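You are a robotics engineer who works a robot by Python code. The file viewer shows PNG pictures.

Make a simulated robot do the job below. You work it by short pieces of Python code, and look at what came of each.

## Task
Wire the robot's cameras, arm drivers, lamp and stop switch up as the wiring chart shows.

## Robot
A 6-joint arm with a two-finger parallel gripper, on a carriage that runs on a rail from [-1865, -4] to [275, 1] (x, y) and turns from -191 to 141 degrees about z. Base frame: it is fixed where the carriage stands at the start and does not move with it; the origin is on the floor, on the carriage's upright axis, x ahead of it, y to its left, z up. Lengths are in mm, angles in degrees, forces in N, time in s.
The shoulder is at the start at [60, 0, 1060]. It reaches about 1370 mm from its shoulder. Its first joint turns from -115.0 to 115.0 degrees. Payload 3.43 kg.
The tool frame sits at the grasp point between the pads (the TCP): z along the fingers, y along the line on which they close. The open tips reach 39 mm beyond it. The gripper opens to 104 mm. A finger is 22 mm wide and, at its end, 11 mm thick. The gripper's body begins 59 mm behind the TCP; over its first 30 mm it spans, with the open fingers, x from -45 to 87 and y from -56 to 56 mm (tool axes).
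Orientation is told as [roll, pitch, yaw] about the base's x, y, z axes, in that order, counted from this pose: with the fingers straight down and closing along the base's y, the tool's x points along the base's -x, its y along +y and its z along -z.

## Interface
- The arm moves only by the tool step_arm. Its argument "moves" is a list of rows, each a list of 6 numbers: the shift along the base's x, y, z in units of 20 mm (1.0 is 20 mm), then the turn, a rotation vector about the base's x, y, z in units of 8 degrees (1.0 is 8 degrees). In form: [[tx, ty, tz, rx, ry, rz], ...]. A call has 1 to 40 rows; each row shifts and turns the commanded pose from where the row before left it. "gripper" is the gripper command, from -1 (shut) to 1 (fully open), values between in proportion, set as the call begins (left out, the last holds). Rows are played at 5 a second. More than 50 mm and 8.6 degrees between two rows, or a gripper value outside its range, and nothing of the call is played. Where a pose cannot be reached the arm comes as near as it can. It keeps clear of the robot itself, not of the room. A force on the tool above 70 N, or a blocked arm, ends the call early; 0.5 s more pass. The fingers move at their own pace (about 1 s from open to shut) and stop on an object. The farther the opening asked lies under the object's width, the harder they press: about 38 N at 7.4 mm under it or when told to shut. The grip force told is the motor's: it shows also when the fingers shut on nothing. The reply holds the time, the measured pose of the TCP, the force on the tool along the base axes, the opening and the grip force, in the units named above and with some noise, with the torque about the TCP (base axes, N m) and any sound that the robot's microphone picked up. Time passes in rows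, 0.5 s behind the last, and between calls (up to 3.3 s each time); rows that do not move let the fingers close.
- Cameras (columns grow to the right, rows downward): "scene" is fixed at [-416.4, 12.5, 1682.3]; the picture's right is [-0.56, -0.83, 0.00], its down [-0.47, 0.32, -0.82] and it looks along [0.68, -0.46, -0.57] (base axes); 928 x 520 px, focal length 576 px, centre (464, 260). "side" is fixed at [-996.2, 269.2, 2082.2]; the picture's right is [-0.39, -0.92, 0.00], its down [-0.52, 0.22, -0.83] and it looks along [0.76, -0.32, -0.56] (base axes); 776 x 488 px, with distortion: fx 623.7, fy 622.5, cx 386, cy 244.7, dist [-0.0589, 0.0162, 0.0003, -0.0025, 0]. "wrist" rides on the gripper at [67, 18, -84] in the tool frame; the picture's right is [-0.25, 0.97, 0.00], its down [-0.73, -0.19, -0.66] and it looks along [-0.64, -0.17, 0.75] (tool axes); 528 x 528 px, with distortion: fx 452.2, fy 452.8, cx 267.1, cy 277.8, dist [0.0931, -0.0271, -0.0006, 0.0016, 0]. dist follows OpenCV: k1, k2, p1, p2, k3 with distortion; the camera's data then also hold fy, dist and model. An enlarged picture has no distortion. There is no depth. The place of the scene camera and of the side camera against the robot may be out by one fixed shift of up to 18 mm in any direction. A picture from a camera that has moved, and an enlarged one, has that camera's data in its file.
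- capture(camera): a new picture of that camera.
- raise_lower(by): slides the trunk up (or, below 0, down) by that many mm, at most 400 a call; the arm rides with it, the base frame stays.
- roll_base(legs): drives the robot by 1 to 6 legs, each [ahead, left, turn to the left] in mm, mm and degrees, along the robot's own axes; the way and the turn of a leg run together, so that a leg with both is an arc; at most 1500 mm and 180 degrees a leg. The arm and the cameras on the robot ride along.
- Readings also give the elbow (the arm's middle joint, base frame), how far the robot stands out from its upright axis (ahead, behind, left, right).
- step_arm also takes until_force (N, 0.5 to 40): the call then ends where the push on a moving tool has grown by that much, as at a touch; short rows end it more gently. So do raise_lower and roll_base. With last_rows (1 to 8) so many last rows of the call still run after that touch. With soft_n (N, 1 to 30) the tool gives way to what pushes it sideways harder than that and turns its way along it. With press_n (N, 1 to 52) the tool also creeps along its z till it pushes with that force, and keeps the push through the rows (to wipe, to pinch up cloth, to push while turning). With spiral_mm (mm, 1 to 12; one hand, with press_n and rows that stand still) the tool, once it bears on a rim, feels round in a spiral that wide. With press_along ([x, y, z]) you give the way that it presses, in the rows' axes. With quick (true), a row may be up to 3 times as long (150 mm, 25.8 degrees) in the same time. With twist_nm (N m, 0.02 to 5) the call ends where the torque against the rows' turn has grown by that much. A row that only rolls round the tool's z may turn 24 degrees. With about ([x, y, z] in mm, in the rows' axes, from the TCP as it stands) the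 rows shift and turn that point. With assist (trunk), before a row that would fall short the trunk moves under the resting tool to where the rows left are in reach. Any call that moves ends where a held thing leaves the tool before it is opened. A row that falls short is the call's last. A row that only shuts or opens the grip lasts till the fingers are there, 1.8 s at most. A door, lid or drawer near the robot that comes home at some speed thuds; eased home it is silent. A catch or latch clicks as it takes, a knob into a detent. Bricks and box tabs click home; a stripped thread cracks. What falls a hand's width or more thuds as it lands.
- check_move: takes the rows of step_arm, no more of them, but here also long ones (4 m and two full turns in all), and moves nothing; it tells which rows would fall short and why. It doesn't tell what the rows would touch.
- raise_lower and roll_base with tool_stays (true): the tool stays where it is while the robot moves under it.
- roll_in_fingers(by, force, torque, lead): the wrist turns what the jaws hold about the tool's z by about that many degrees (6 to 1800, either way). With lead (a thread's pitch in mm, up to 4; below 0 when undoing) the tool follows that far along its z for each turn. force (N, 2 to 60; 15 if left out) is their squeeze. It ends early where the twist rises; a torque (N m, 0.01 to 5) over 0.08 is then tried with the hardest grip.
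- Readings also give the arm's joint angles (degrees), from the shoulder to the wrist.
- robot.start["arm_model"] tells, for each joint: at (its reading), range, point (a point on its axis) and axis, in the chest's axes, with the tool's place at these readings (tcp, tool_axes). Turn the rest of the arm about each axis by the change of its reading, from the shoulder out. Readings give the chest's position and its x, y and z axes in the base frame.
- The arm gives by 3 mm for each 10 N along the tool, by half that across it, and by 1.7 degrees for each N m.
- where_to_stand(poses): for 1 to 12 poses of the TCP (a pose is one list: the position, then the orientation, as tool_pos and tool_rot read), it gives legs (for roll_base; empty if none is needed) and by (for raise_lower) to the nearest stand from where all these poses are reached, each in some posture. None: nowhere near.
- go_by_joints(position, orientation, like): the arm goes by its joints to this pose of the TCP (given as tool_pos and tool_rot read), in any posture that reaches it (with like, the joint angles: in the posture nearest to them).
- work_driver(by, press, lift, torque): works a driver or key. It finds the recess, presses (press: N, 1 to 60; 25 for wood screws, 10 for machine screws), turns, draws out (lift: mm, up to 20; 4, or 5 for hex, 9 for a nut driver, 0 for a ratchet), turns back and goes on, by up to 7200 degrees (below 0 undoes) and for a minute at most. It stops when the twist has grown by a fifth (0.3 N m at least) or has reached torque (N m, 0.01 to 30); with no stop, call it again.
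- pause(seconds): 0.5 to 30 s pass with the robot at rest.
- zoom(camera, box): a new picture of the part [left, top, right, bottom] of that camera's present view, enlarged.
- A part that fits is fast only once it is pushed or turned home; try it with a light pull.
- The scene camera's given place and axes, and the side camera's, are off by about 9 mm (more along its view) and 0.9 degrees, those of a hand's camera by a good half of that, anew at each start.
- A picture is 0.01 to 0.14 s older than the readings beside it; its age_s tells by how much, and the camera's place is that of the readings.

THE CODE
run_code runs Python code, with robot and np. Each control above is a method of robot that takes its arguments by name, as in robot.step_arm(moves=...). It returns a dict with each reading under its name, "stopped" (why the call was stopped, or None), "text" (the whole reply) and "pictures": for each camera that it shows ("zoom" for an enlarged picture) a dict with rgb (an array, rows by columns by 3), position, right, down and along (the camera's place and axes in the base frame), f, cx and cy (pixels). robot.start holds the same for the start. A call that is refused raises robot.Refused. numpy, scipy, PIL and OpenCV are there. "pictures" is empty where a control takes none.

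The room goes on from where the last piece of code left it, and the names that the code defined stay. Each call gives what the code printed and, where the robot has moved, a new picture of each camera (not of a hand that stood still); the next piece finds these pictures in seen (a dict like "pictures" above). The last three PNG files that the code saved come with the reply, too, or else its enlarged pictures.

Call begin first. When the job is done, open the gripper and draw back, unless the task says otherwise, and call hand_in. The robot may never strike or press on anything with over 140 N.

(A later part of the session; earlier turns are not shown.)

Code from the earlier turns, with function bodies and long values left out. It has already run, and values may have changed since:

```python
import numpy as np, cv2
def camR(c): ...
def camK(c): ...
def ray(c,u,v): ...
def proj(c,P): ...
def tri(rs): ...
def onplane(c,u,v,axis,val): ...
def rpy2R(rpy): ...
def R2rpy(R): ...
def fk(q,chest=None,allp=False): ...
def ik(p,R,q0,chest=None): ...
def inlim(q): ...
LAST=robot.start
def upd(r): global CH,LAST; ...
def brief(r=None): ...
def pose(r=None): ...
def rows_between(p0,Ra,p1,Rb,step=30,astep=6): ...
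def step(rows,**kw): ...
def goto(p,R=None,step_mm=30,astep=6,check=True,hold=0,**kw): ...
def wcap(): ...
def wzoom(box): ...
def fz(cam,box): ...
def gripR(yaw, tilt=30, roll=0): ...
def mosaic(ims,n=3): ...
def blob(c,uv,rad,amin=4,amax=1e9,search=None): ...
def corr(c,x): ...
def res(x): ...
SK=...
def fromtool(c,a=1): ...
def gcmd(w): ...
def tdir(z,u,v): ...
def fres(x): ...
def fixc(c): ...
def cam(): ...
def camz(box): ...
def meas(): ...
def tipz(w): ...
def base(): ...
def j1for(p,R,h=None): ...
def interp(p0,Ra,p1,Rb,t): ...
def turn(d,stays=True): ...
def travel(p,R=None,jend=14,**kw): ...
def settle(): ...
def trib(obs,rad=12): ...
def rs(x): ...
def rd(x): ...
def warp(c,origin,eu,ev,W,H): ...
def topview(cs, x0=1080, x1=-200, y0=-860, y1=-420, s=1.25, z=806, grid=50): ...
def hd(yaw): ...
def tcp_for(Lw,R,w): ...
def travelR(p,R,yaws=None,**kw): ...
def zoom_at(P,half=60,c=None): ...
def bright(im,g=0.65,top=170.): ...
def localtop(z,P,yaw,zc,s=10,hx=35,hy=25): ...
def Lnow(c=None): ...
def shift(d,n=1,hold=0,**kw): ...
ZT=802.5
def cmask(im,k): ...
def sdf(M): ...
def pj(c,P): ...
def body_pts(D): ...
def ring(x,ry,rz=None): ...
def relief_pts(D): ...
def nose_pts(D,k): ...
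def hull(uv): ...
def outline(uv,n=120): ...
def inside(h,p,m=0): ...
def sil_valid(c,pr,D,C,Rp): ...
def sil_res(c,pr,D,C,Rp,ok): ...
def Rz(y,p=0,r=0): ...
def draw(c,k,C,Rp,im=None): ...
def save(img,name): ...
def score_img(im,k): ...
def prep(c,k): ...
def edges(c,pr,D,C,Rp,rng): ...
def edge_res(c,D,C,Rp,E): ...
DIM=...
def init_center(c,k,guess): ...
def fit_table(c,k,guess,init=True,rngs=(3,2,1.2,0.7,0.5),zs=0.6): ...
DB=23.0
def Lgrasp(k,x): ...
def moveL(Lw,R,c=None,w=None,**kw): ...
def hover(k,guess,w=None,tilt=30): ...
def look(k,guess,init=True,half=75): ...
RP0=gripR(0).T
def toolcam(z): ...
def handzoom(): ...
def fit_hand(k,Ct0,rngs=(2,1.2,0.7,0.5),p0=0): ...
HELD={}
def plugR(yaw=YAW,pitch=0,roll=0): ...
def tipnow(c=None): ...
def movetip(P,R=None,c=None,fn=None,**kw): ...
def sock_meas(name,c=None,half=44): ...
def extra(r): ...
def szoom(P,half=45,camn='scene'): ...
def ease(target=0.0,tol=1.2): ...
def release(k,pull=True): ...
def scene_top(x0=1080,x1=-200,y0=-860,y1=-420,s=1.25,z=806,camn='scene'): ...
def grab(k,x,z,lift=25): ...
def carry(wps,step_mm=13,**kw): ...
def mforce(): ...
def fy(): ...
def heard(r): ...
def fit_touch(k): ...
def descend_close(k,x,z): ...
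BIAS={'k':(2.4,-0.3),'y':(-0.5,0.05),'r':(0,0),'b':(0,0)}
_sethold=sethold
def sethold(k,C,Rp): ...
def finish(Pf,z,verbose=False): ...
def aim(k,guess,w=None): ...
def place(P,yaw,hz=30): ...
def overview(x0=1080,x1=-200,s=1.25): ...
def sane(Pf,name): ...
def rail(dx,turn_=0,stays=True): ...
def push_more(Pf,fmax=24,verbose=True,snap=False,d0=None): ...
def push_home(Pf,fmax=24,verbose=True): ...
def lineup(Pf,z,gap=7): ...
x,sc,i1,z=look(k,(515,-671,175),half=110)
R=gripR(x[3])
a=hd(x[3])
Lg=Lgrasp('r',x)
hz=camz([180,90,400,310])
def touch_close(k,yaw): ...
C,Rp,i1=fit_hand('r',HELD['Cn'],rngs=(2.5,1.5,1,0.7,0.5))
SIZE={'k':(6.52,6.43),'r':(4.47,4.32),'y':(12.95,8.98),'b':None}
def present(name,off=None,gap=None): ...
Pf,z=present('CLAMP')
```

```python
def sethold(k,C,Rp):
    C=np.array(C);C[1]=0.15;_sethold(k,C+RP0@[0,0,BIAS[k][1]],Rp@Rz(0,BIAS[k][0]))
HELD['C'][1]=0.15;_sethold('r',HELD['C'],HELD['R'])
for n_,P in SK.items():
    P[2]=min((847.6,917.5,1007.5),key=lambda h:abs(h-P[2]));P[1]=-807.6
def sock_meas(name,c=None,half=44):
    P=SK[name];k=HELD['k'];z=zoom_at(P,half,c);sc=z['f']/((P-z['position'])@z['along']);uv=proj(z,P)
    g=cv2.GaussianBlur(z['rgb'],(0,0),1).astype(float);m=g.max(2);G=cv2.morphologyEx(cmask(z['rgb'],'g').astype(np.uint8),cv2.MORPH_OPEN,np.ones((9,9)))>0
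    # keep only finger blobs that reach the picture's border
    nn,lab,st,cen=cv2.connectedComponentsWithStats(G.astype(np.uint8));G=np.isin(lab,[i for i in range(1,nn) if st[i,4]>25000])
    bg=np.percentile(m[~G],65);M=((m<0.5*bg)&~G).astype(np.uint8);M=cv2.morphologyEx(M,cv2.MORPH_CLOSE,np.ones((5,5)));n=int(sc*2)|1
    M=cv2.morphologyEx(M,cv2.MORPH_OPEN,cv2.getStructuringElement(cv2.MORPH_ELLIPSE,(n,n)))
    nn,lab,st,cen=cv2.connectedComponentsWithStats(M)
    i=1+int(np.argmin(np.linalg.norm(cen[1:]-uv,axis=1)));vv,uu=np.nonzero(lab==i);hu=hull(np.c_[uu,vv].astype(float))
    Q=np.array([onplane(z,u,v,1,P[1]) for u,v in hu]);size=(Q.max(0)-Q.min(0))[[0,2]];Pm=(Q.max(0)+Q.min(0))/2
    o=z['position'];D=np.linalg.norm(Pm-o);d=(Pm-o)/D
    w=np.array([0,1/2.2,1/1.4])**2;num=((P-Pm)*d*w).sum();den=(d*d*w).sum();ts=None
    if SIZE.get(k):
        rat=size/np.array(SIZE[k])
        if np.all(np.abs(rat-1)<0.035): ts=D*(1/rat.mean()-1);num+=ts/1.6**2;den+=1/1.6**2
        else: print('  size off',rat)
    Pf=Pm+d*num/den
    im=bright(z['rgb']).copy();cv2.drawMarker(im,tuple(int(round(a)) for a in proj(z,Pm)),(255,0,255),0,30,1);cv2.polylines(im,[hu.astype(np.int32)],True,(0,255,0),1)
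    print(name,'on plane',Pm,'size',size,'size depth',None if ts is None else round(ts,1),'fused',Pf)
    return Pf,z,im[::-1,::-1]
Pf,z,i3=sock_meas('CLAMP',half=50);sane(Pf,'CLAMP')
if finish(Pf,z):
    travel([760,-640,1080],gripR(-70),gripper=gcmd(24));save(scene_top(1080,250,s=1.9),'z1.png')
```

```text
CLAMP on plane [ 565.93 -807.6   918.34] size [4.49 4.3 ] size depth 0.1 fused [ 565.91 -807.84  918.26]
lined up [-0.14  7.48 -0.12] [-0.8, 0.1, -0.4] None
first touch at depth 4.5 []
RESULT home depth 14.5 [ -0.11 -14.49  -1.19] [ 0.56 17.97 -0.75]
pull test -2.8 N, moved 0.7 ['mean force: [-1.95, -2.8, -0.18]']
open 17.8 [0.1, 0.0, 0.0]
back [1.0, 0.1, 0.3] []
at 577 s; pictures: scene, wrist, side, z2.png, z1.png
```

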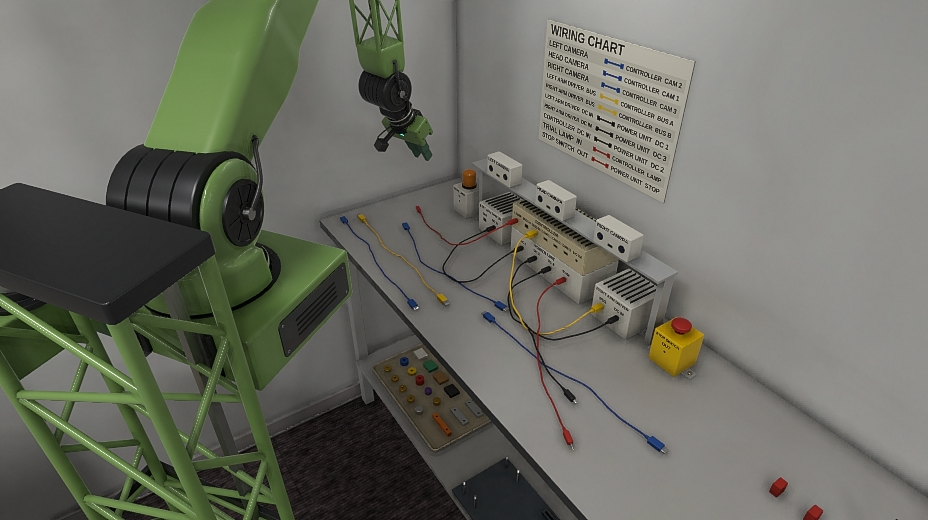

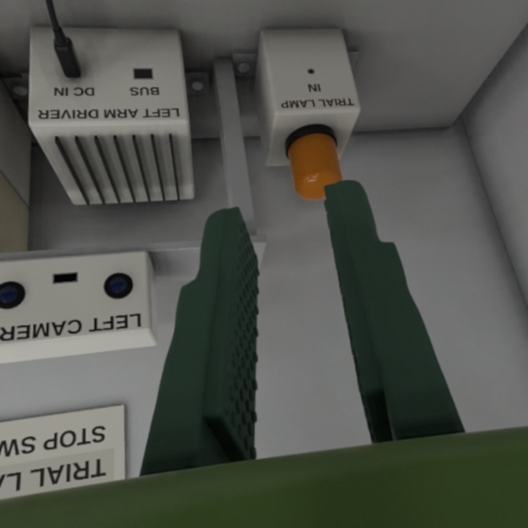

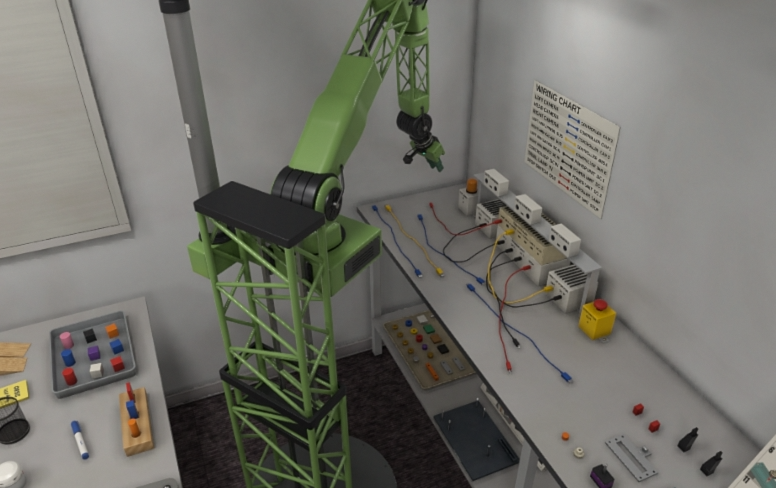

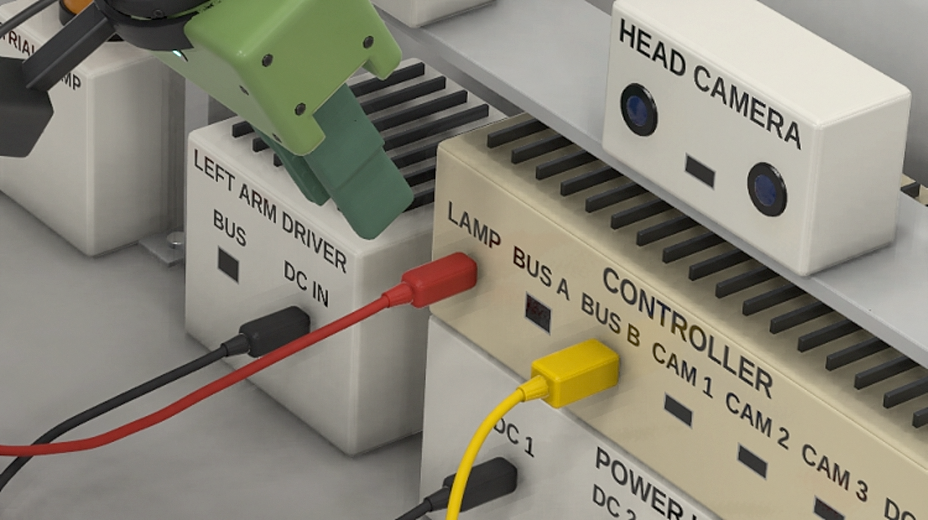

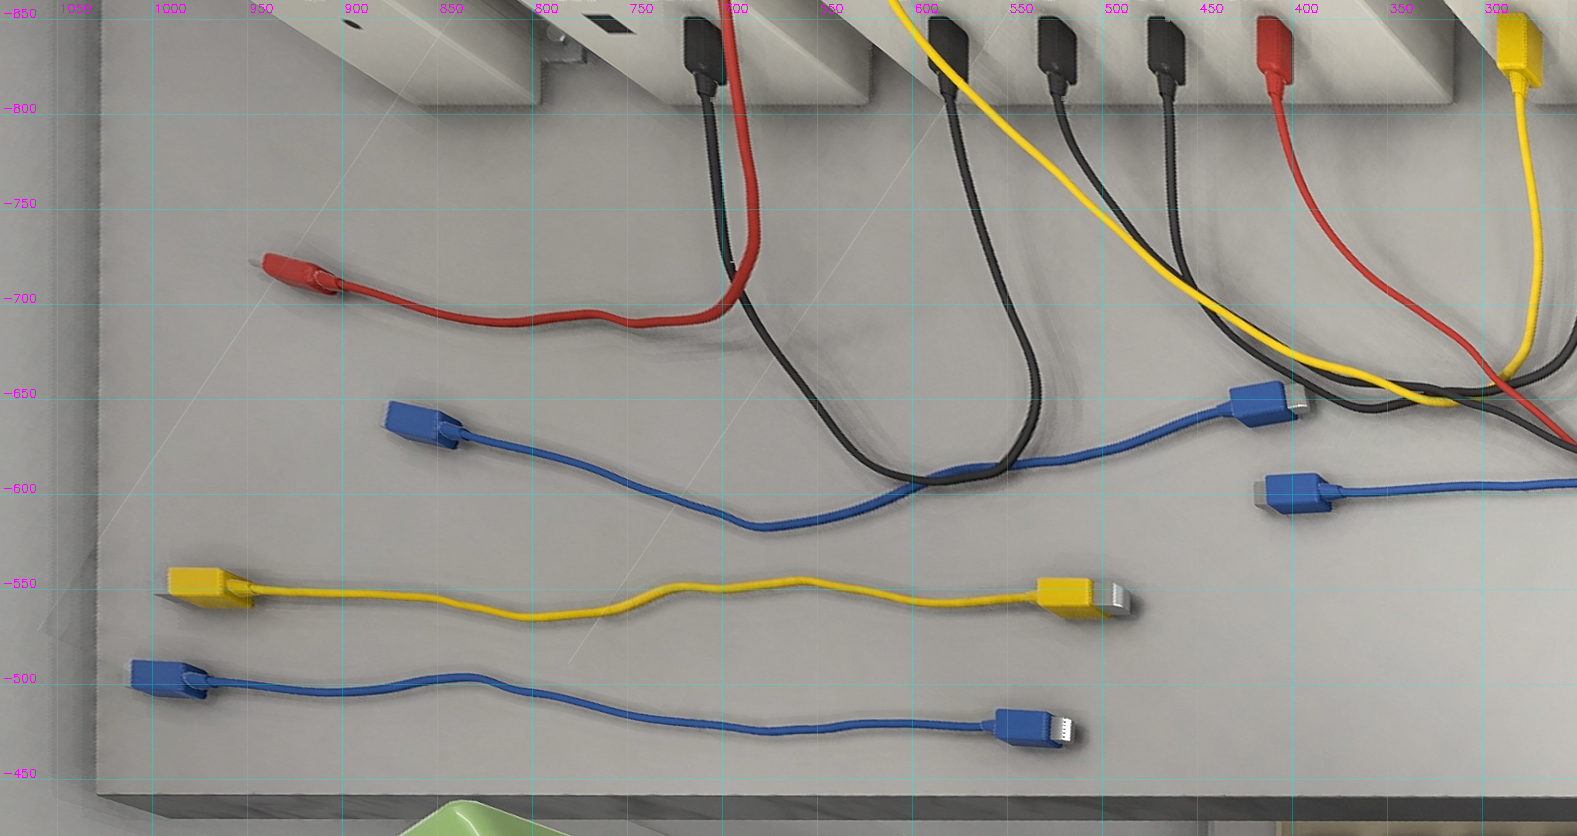

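```python
travel([820,-660,960],gripR(-18),astep=4)
k='r';x,z=aim(k,(923,-714,-17));brief()
i1=grab('r',x,z,lift=35);save(np.hstack([HELD['im'],i1]),'z3.png')
carry([([885,-715,862],-45),([850,-760,858],-88)])
Pf,z=present('TLAMP');sane(Pf,'TLAMP');brief()
```

```text
fit [ 925.38 -716.24  808.5   -17.61] 54
fit [ 927.07 -716.18  808.49  -15.88] 60
t 582.3 pos [915.7, -710.0, 844.1] rot [0.2, -30.2, -17.8] F [-0.4, 0.0, -0.6] T [0.01, 0.0, 0.02] w 23.6 g 0.0 q [-7.6, 75.4, 0.0, 90.8, -51.1, -19.6, 22.0] base [229.2, -1.9, -56.6] stop None
touch True [ 917.7  -712.8   801.54]
at touch: along,side,yaw [1.57 0.46 0.91] 67
  again [ 0.25 -0.28  1.29] 61
closed 11.9 37.8 [-0.2, -0.2, 1.0]
hand fit d(along,up,pitch,y) [ 0.42 -0.07 -3.17  0.47] n 31 24
held [-0.71  0.62 21.96] nominal [-0.39  0.   21.69] [0.4, 0.5, 0.4]
hand fit d(along,up,pitch,y) [ 0.45 -0.05 -3.21  0.37] n 30 29
tip change in hand [0.03 0.   0.01]
TLAMP on plane [ 839.82 -807.    848.23] size [4.53 4.34] size depth -1.5 fused [ 839.89 -806.38  848.43]
tip-socket [ 6.77 19.57 -0.66] [0.0, -0.4, -0.2]
t 596.3 pos [848.4, -746.2, 864.3] rot [0.5, -32.1, -90.8] F [0.0, -0.4, -0.2] T [-0.01, -0.01, -0.01] w 11.9 g 37.7 q [-11.6, 74.0, 0.0, 93.0, 65.0, -24.5, -21.8] base [229.3, -1.9, -56.6] stop None
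at 596 s; pictures: scene, wrist, side, z3.png, z1.png
```

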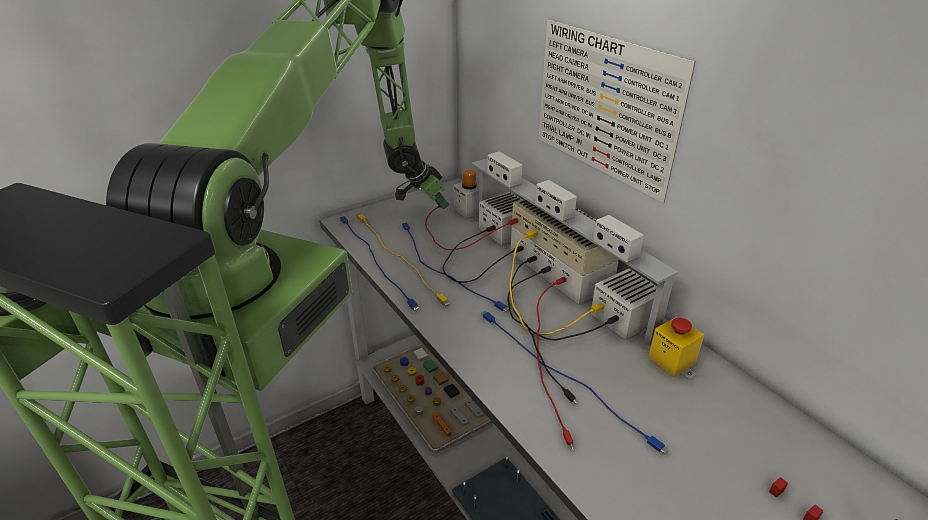

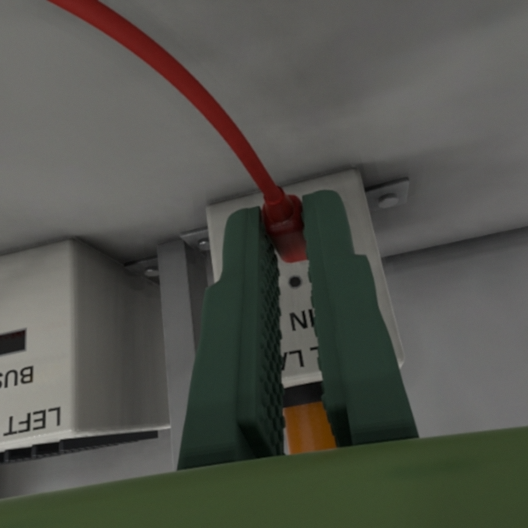

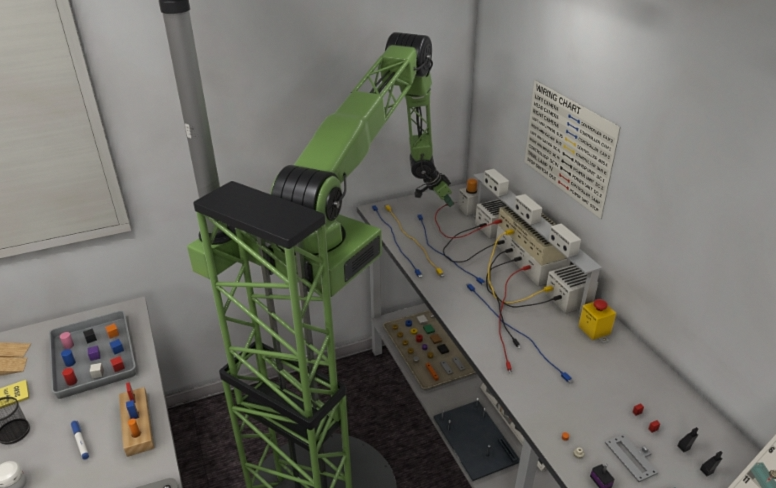

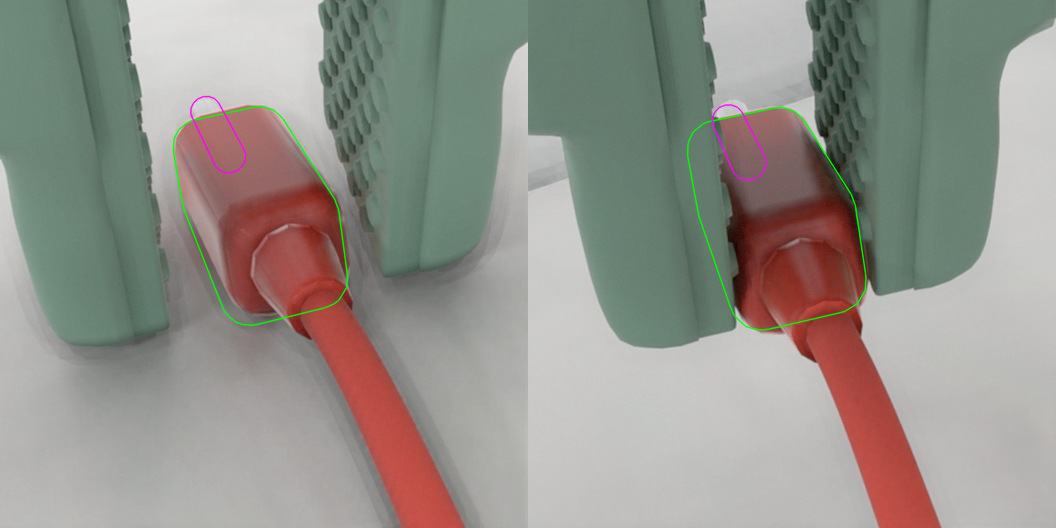

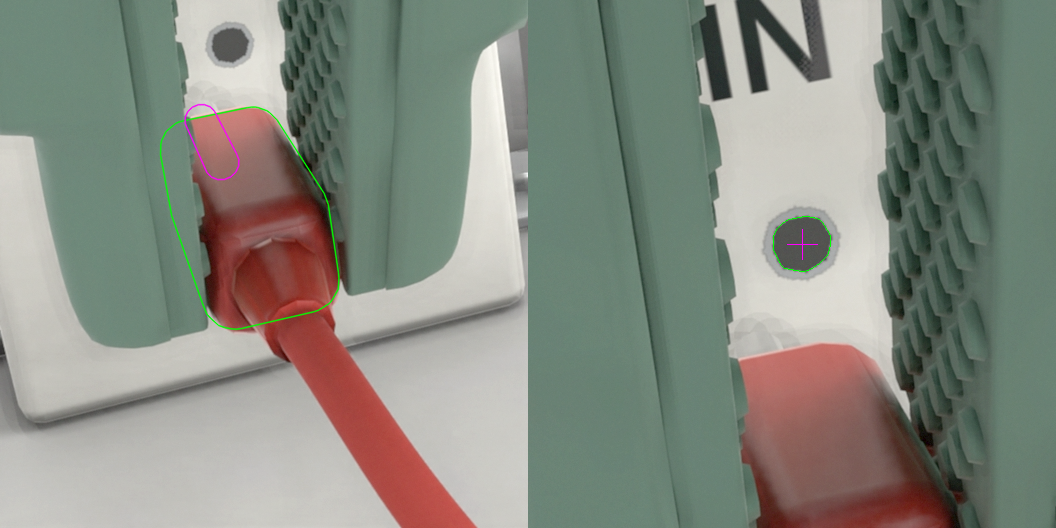

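```python
BIAS['r']=(2.4,-0.25);_sethold('r',HELD['C']+RP0@[0,0,-0.15],HELD['R']@Rz(0,1.2))
if finish(Pf,z):
    travel([840,-640,950],gripR(-60),astep=4);travel([900,-560,920],gripR(-2),astep=4)
    k='y';x,z=aim(k,(975,-550,-2));brief()
```

```text
lined up [-0.64  7.16 -0.49] [1.1, 0.2, -0.7] None
first touch at depth 7.4 []
RESULT home depth 15.5 [ -0.35 -15.5   -0.69] [-0.08 19.92  0.2 ]
pull test -2.2 N, moved 0.4 ['mean force: [1.6, -2.2, 0.08]']
open 17.4 [0.0, 0.5, -0.7]
back [0.4, -0.2, 0.1] []
fit [ 972.28 -549.76  808.79   -3.04] 66
fit [ 974.87 -549.93  808.8    -0.48] 96
t 636.0 pos [960.6, -548.9, 848.1] rot [-0.3, -30.4, -3.0] F [0.3, -0.2, -0.2] T [0.0, -0.04, 0.01] w 26.9 g 0.1 q [-0.6, 73.8, 0.0, 100.9, -44.1, -26.4, 7.1] base [233.3, 6.2, -41.7] stop None
at 636 s; pictures: scene, wrist, side, z2.png, z1.png
```

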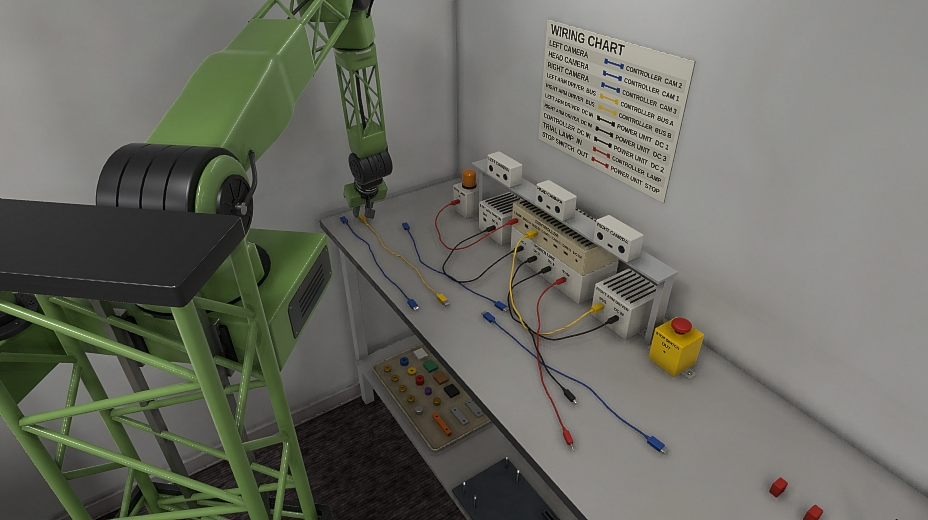

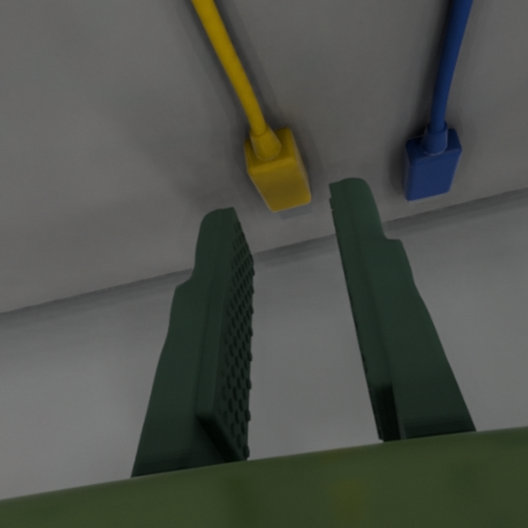

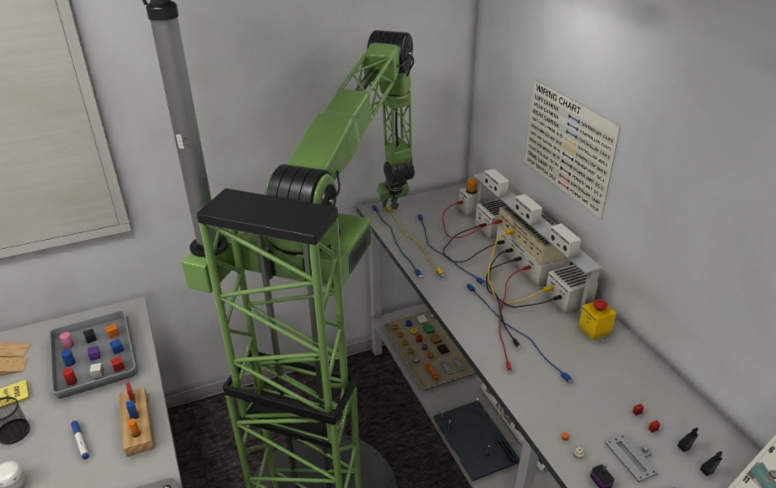

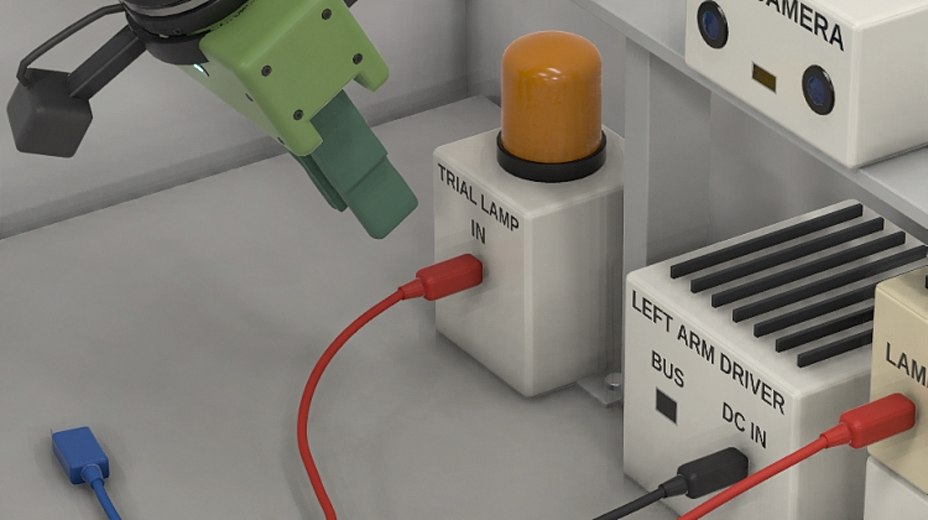

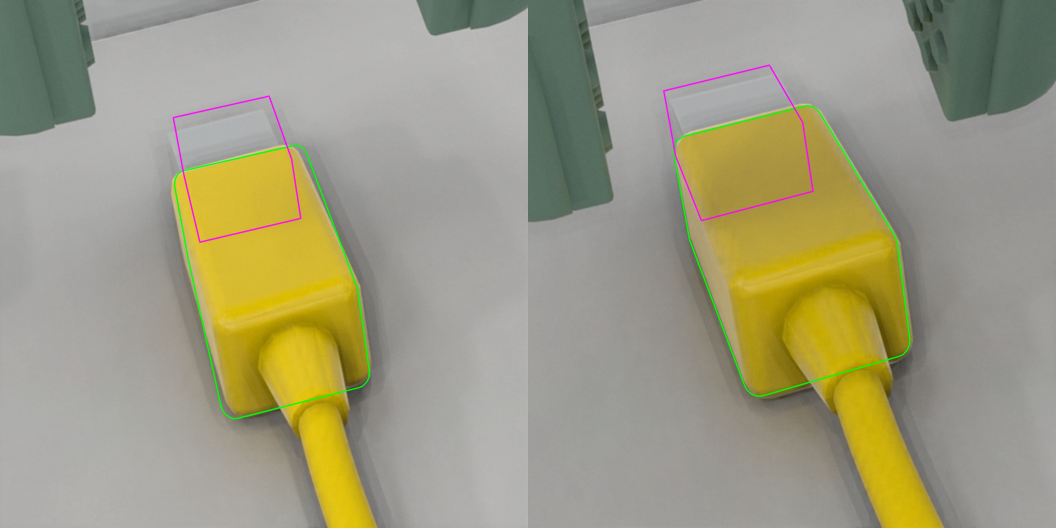

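```python
i1=grab('y',x,z,lift=35);save(np.hstack([HELD['im'],i1]),'z3.png')
carry([([945,-590,885],-20),([810,-685,892],-58),([720,-760,868],-88)])
Pf,z=present('LBUS');sane(Pf,'LBUS');brief()
```

```text
touch True [ 965.36 -549.33  802.01]
at touch: along,side,yaw [-0.13  0.86  0.76] 93
closed 14.8 38.4 [0.3, -0.2, 0.3]
hand fit d(along,up,pitch,y) [-0.   -0.58  0.08  0.04] n 36 34
held [ 0.01  0.19 22.32] nominal [-0.28  0.   21.82] [-0.2, 0.0, 0.2]
hand fit d(along,up,pitch,y) [-0.1  -0.52  0.15  0.02] n 39 33
tip change in hand [-0.1   0.    0.09]
LBUS on plane [ 708.69 -807.6   848.11] size [12.98  9.06] size depth -1.0 fused [ 708.75 -807.12  848.27]
tip-socket [ 6.1  24.49 -0.38] [0.3, 0.7, 0.3]
t 649.6 pos [717.3, -742.6, 865.3] rot [0.0, -30.5, -90.0] F [0.3, 0.7, 0.3] T [-0.05, -0.01, 0.01] w 15.3 g 37.7 q [11.7, 71.9, 0.0, 105.2, 39.5, -28.2, -3.4] base [233.3, 6.2, -41.7] stop None
at 650 s; pictures: scene, wrist, side, z3.png, z1.png
```

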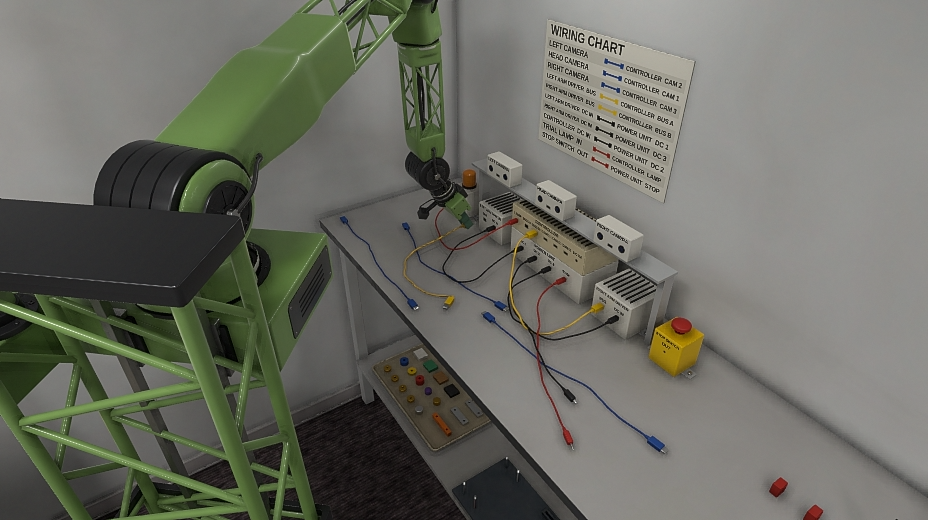

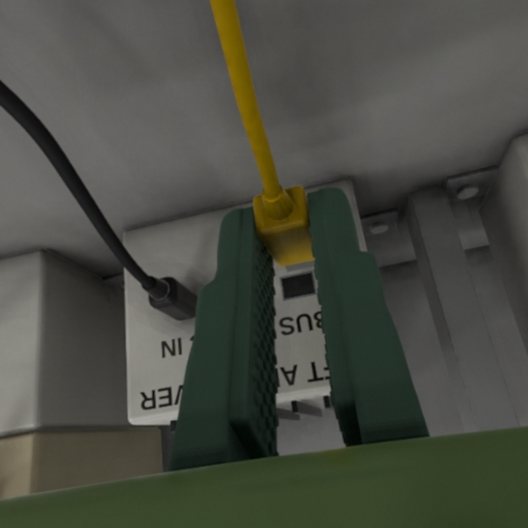

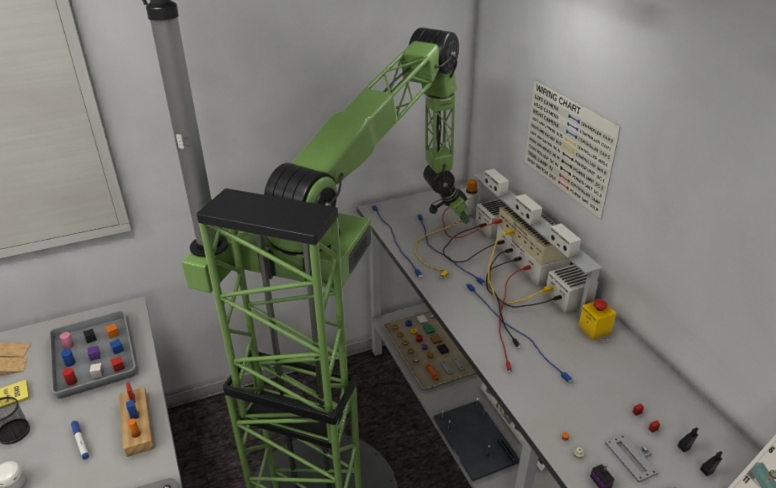

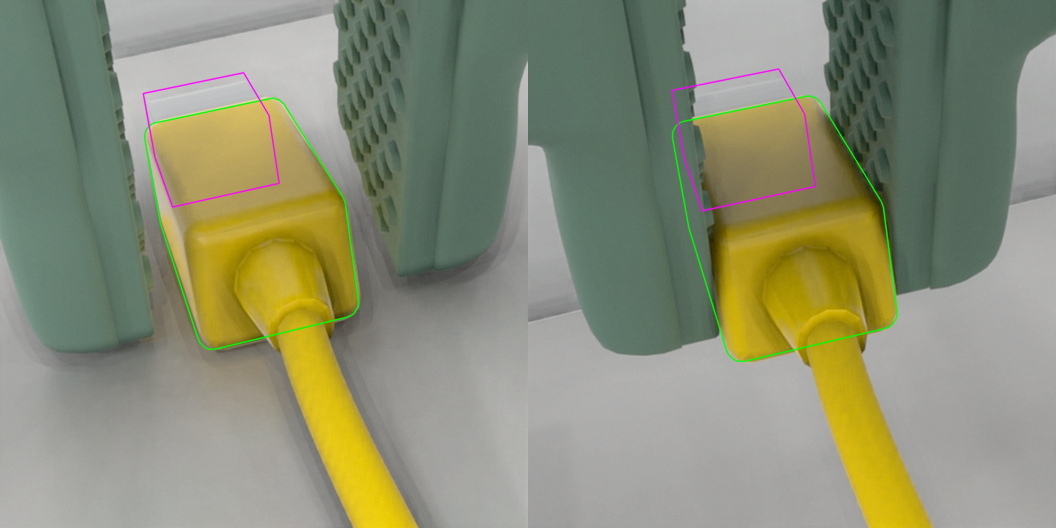

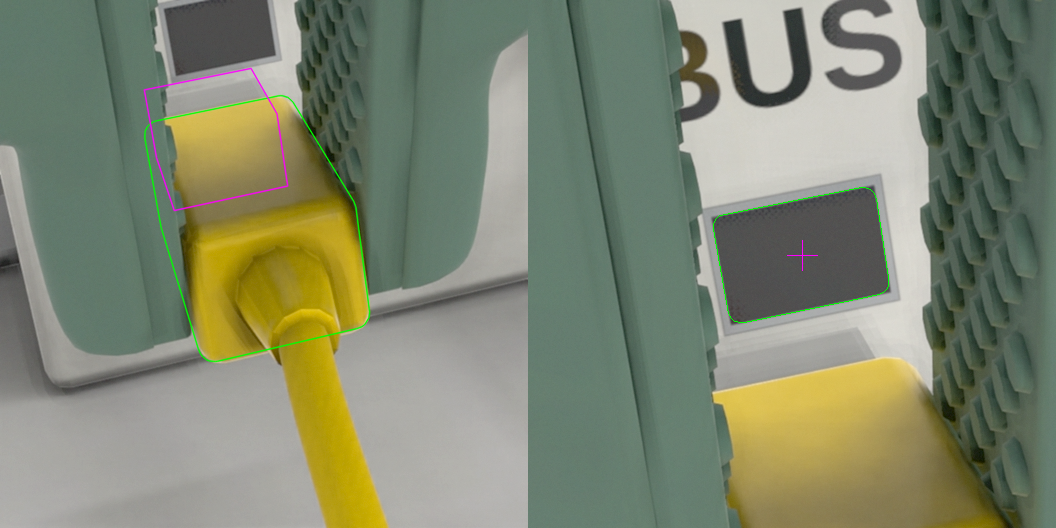

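```python
if finish(Pf,z):
    travel([760,-640,1080],gripR(-80),gripper=gcmd(24));save(scene_top(1080,250,s=1.9),'z1.png')
    save(bright(szoom([510,-540,810],20)['rgb'],0.8,200),'z3.png')
```

```text
lined up [ 1.7   8.41 -0.98] [0.6, 0.0, 0.2] None
first touch at depth 7.7 []
RESULT home depth 16.6 [  0.07 -16.56  -0.98] [ 1.73 18.88 -0.86]
pull test -3.4 N, moved 0.4 ['mean force: [0.49, -3.37, -0.56]']
open 20.9 [0.2, 0.0, -0.4]
back [0.0, -0.3, -0.1] []
at 678 s; pictures: scene, wrist, side, z2.png, z1.png, z3.png
```

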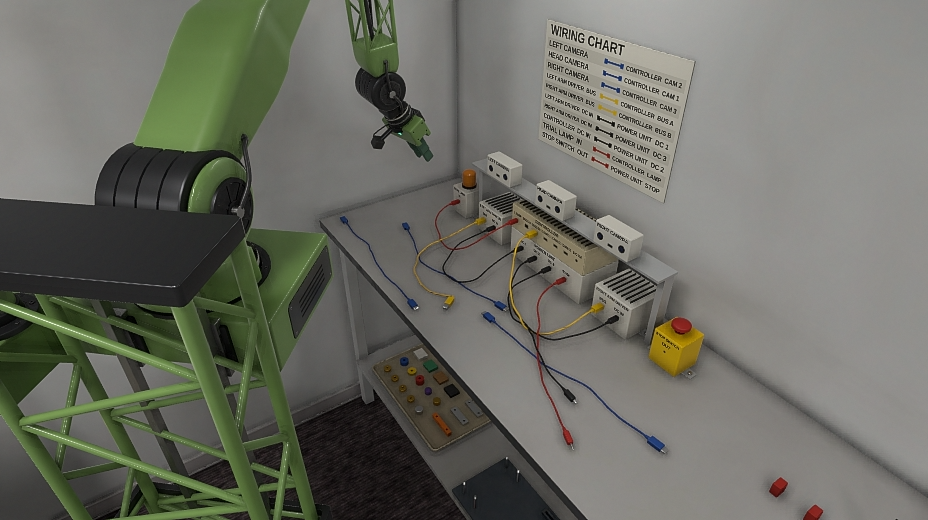

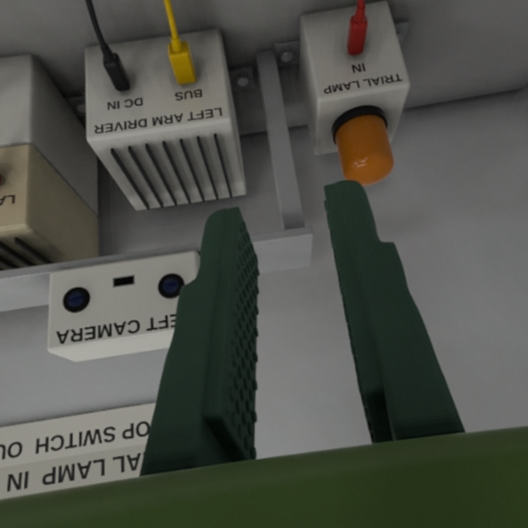

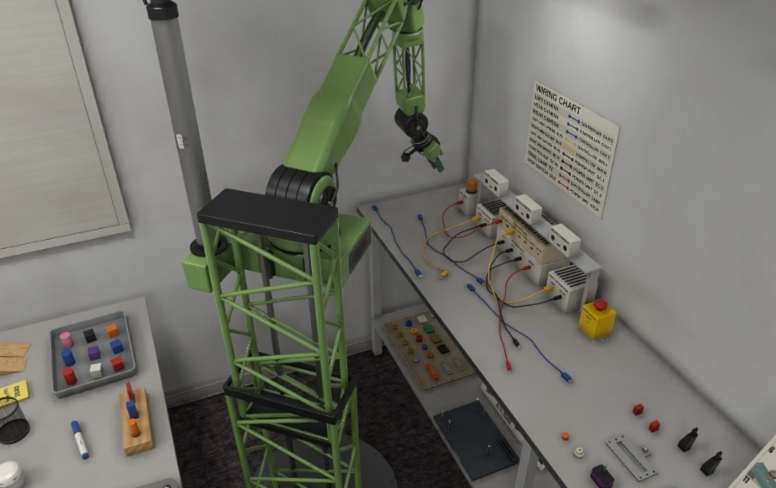

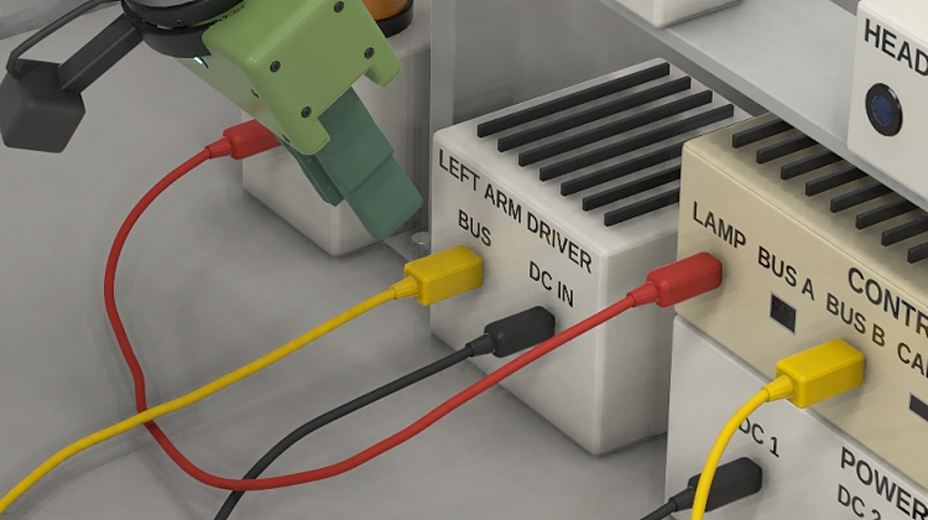

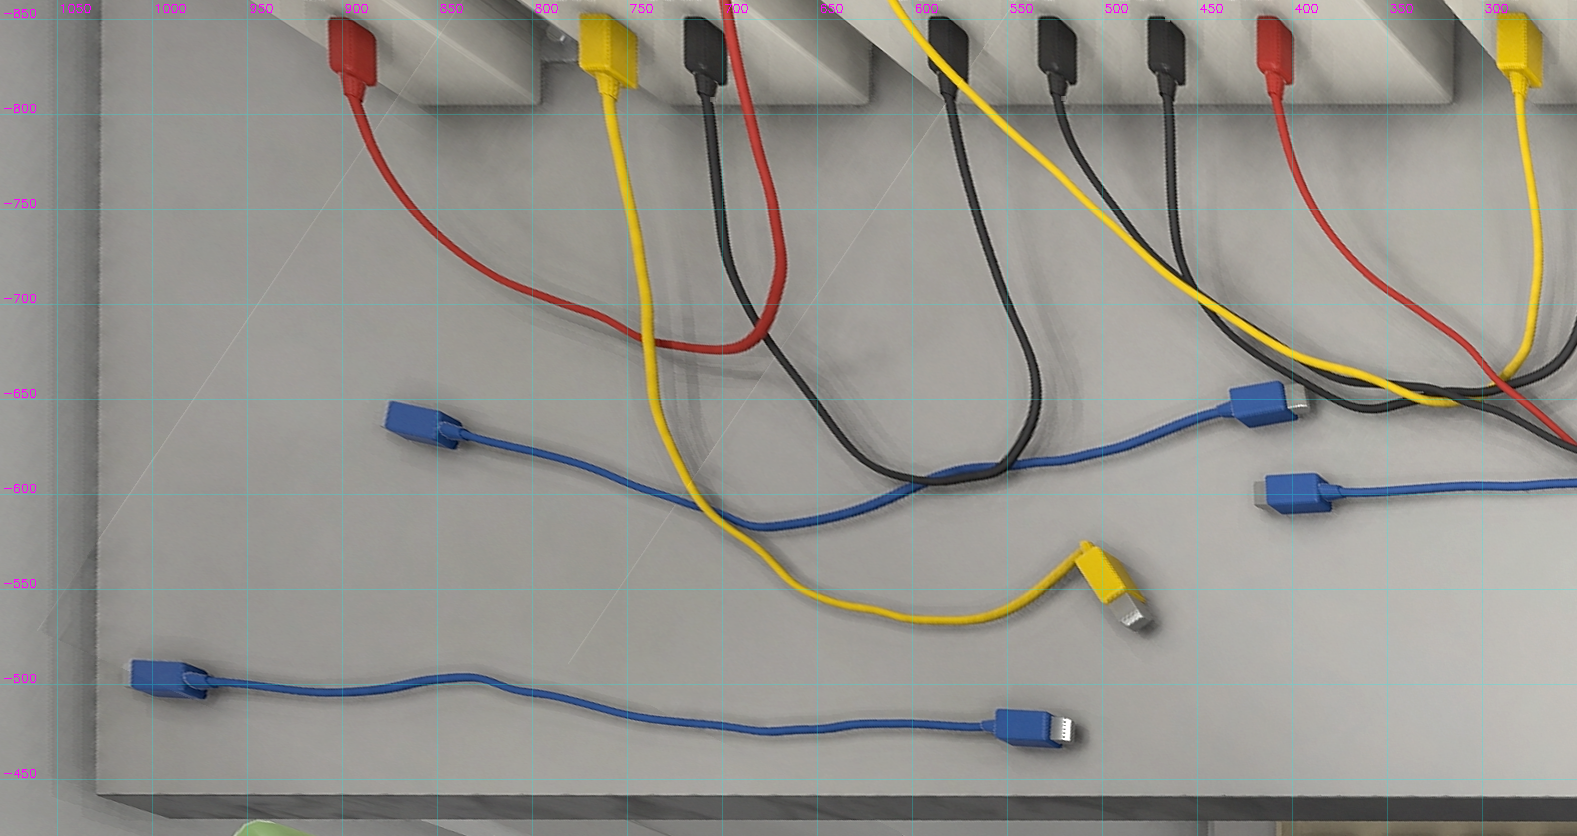

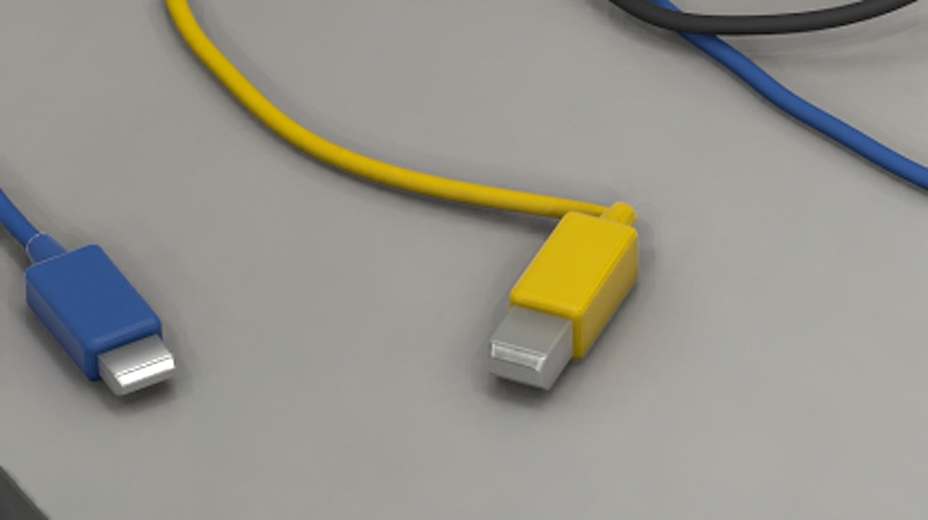

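```python
travel([500,-560,930],gripR(-55))
k='y';x,z=aim(k,(496,-555,-55));brief()
```

```text
fit [ 495.08 -553.64  808.77  -57.49] 63
fit [ 493.63 -552.52  808.79  -57.59] 66
t 686.1 pos [488.6, -544.1, 847.4] rot [-0.1, -30.1, -57.2] F [0.4, -0.7, 0.2] T [0.0, -0.02, 0.0] w 26.8 g 0.0 q [4.4, 79.2, 0.0, 139.4, -4.9, -68.4, -6.4] base [233.6, 0.5, -62.1] stop None
at 686 s; pictures: scene, wrist, side, z1.png
```

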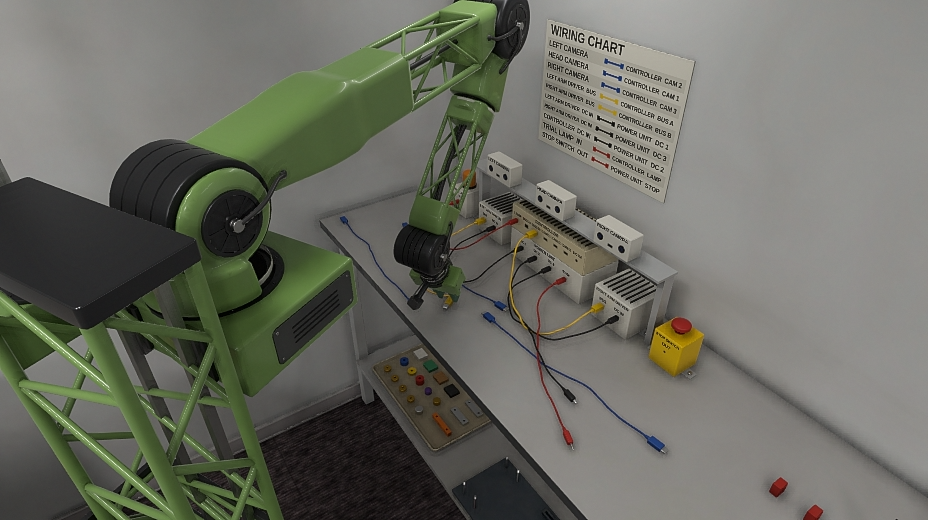

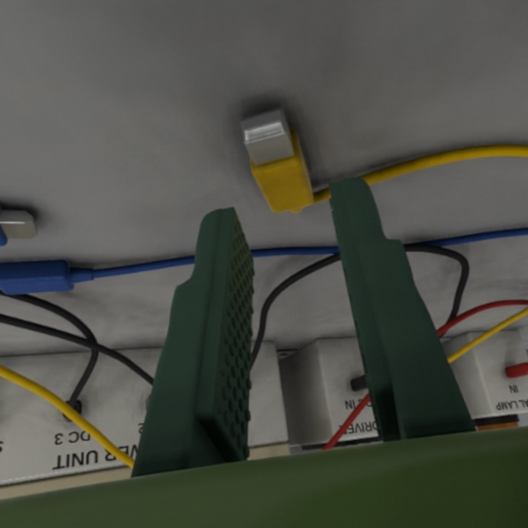

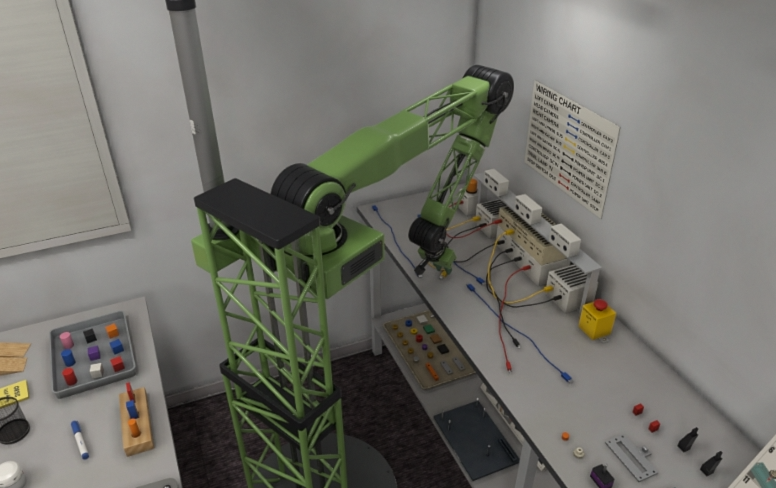

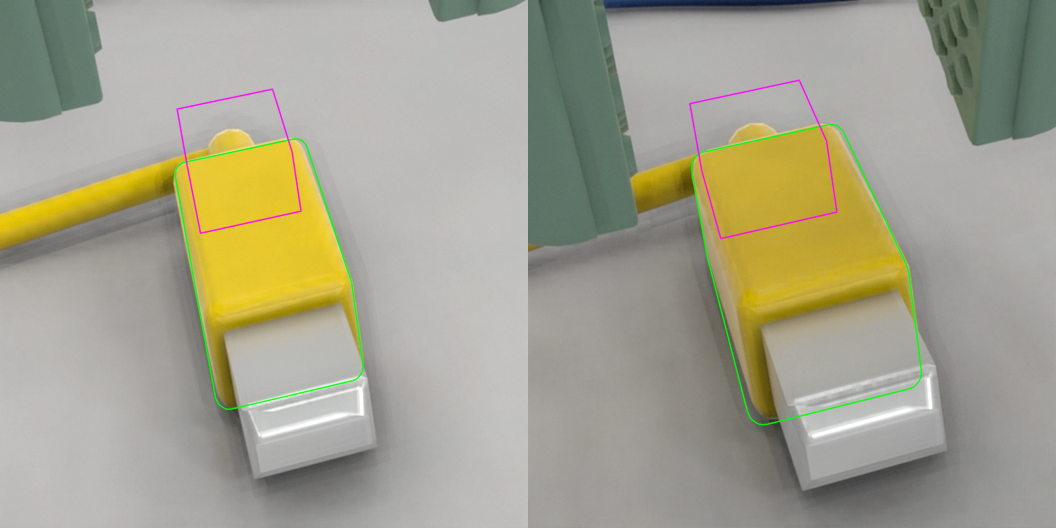

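```python
descend_close('y',x,z);w=LAST['grip_width'];assert abs(w-15)<1.8
Cn=np.array([11,0,tipz(w)])+RP0@np.array([DB-DIM['y']['L']/2,0,DIM['y']['H']/2-0.2]);HELD['Cn']=Cn;_sethold('y',Cn,RP0)
shift([0,0,10],2,1)
place((484,-560),20,10)
shift([0,0,40],2,0)
travel([490,-560,930],gripR(-70));travel([510,-560,920],gripR(-160))
x,z=aim('y',(484,-560,-160));brief()
```

```text
touch True [ 490.58 -545.76  802.26]
at touch: along,side,yaw [ 2.1  -1.36 -3.66] 36
  again [-0.7   0.54 -2.55] 45
closed 15.3 37.8 [0.2, -0.9, 2.4]
set down at L [ 473.67 -562.68  802.86] [0.4, -0.4, -0.3]
[0.3, 0.4, -0.8]
fit [ 481.06 -557.79  808.79 -162.64] 57
fit [ 479.03 -559.22  808.79 -160.82] 93
t 713.8 pos [494.3, -556.1, 846.8] rot [0.1, -30.1, -162.6] F [0.0, 0.4, -0.2] T [0.01, -0.01, -0.02] w 26.6 g 0.2 q [-7.8, 73.8, 0.0, 123.9, 76.4, -29.4, 36.4] base [233.6, 0.5, -62.1] stop None
at 714 s; pictures: scene, wrist, side, z1.png
```

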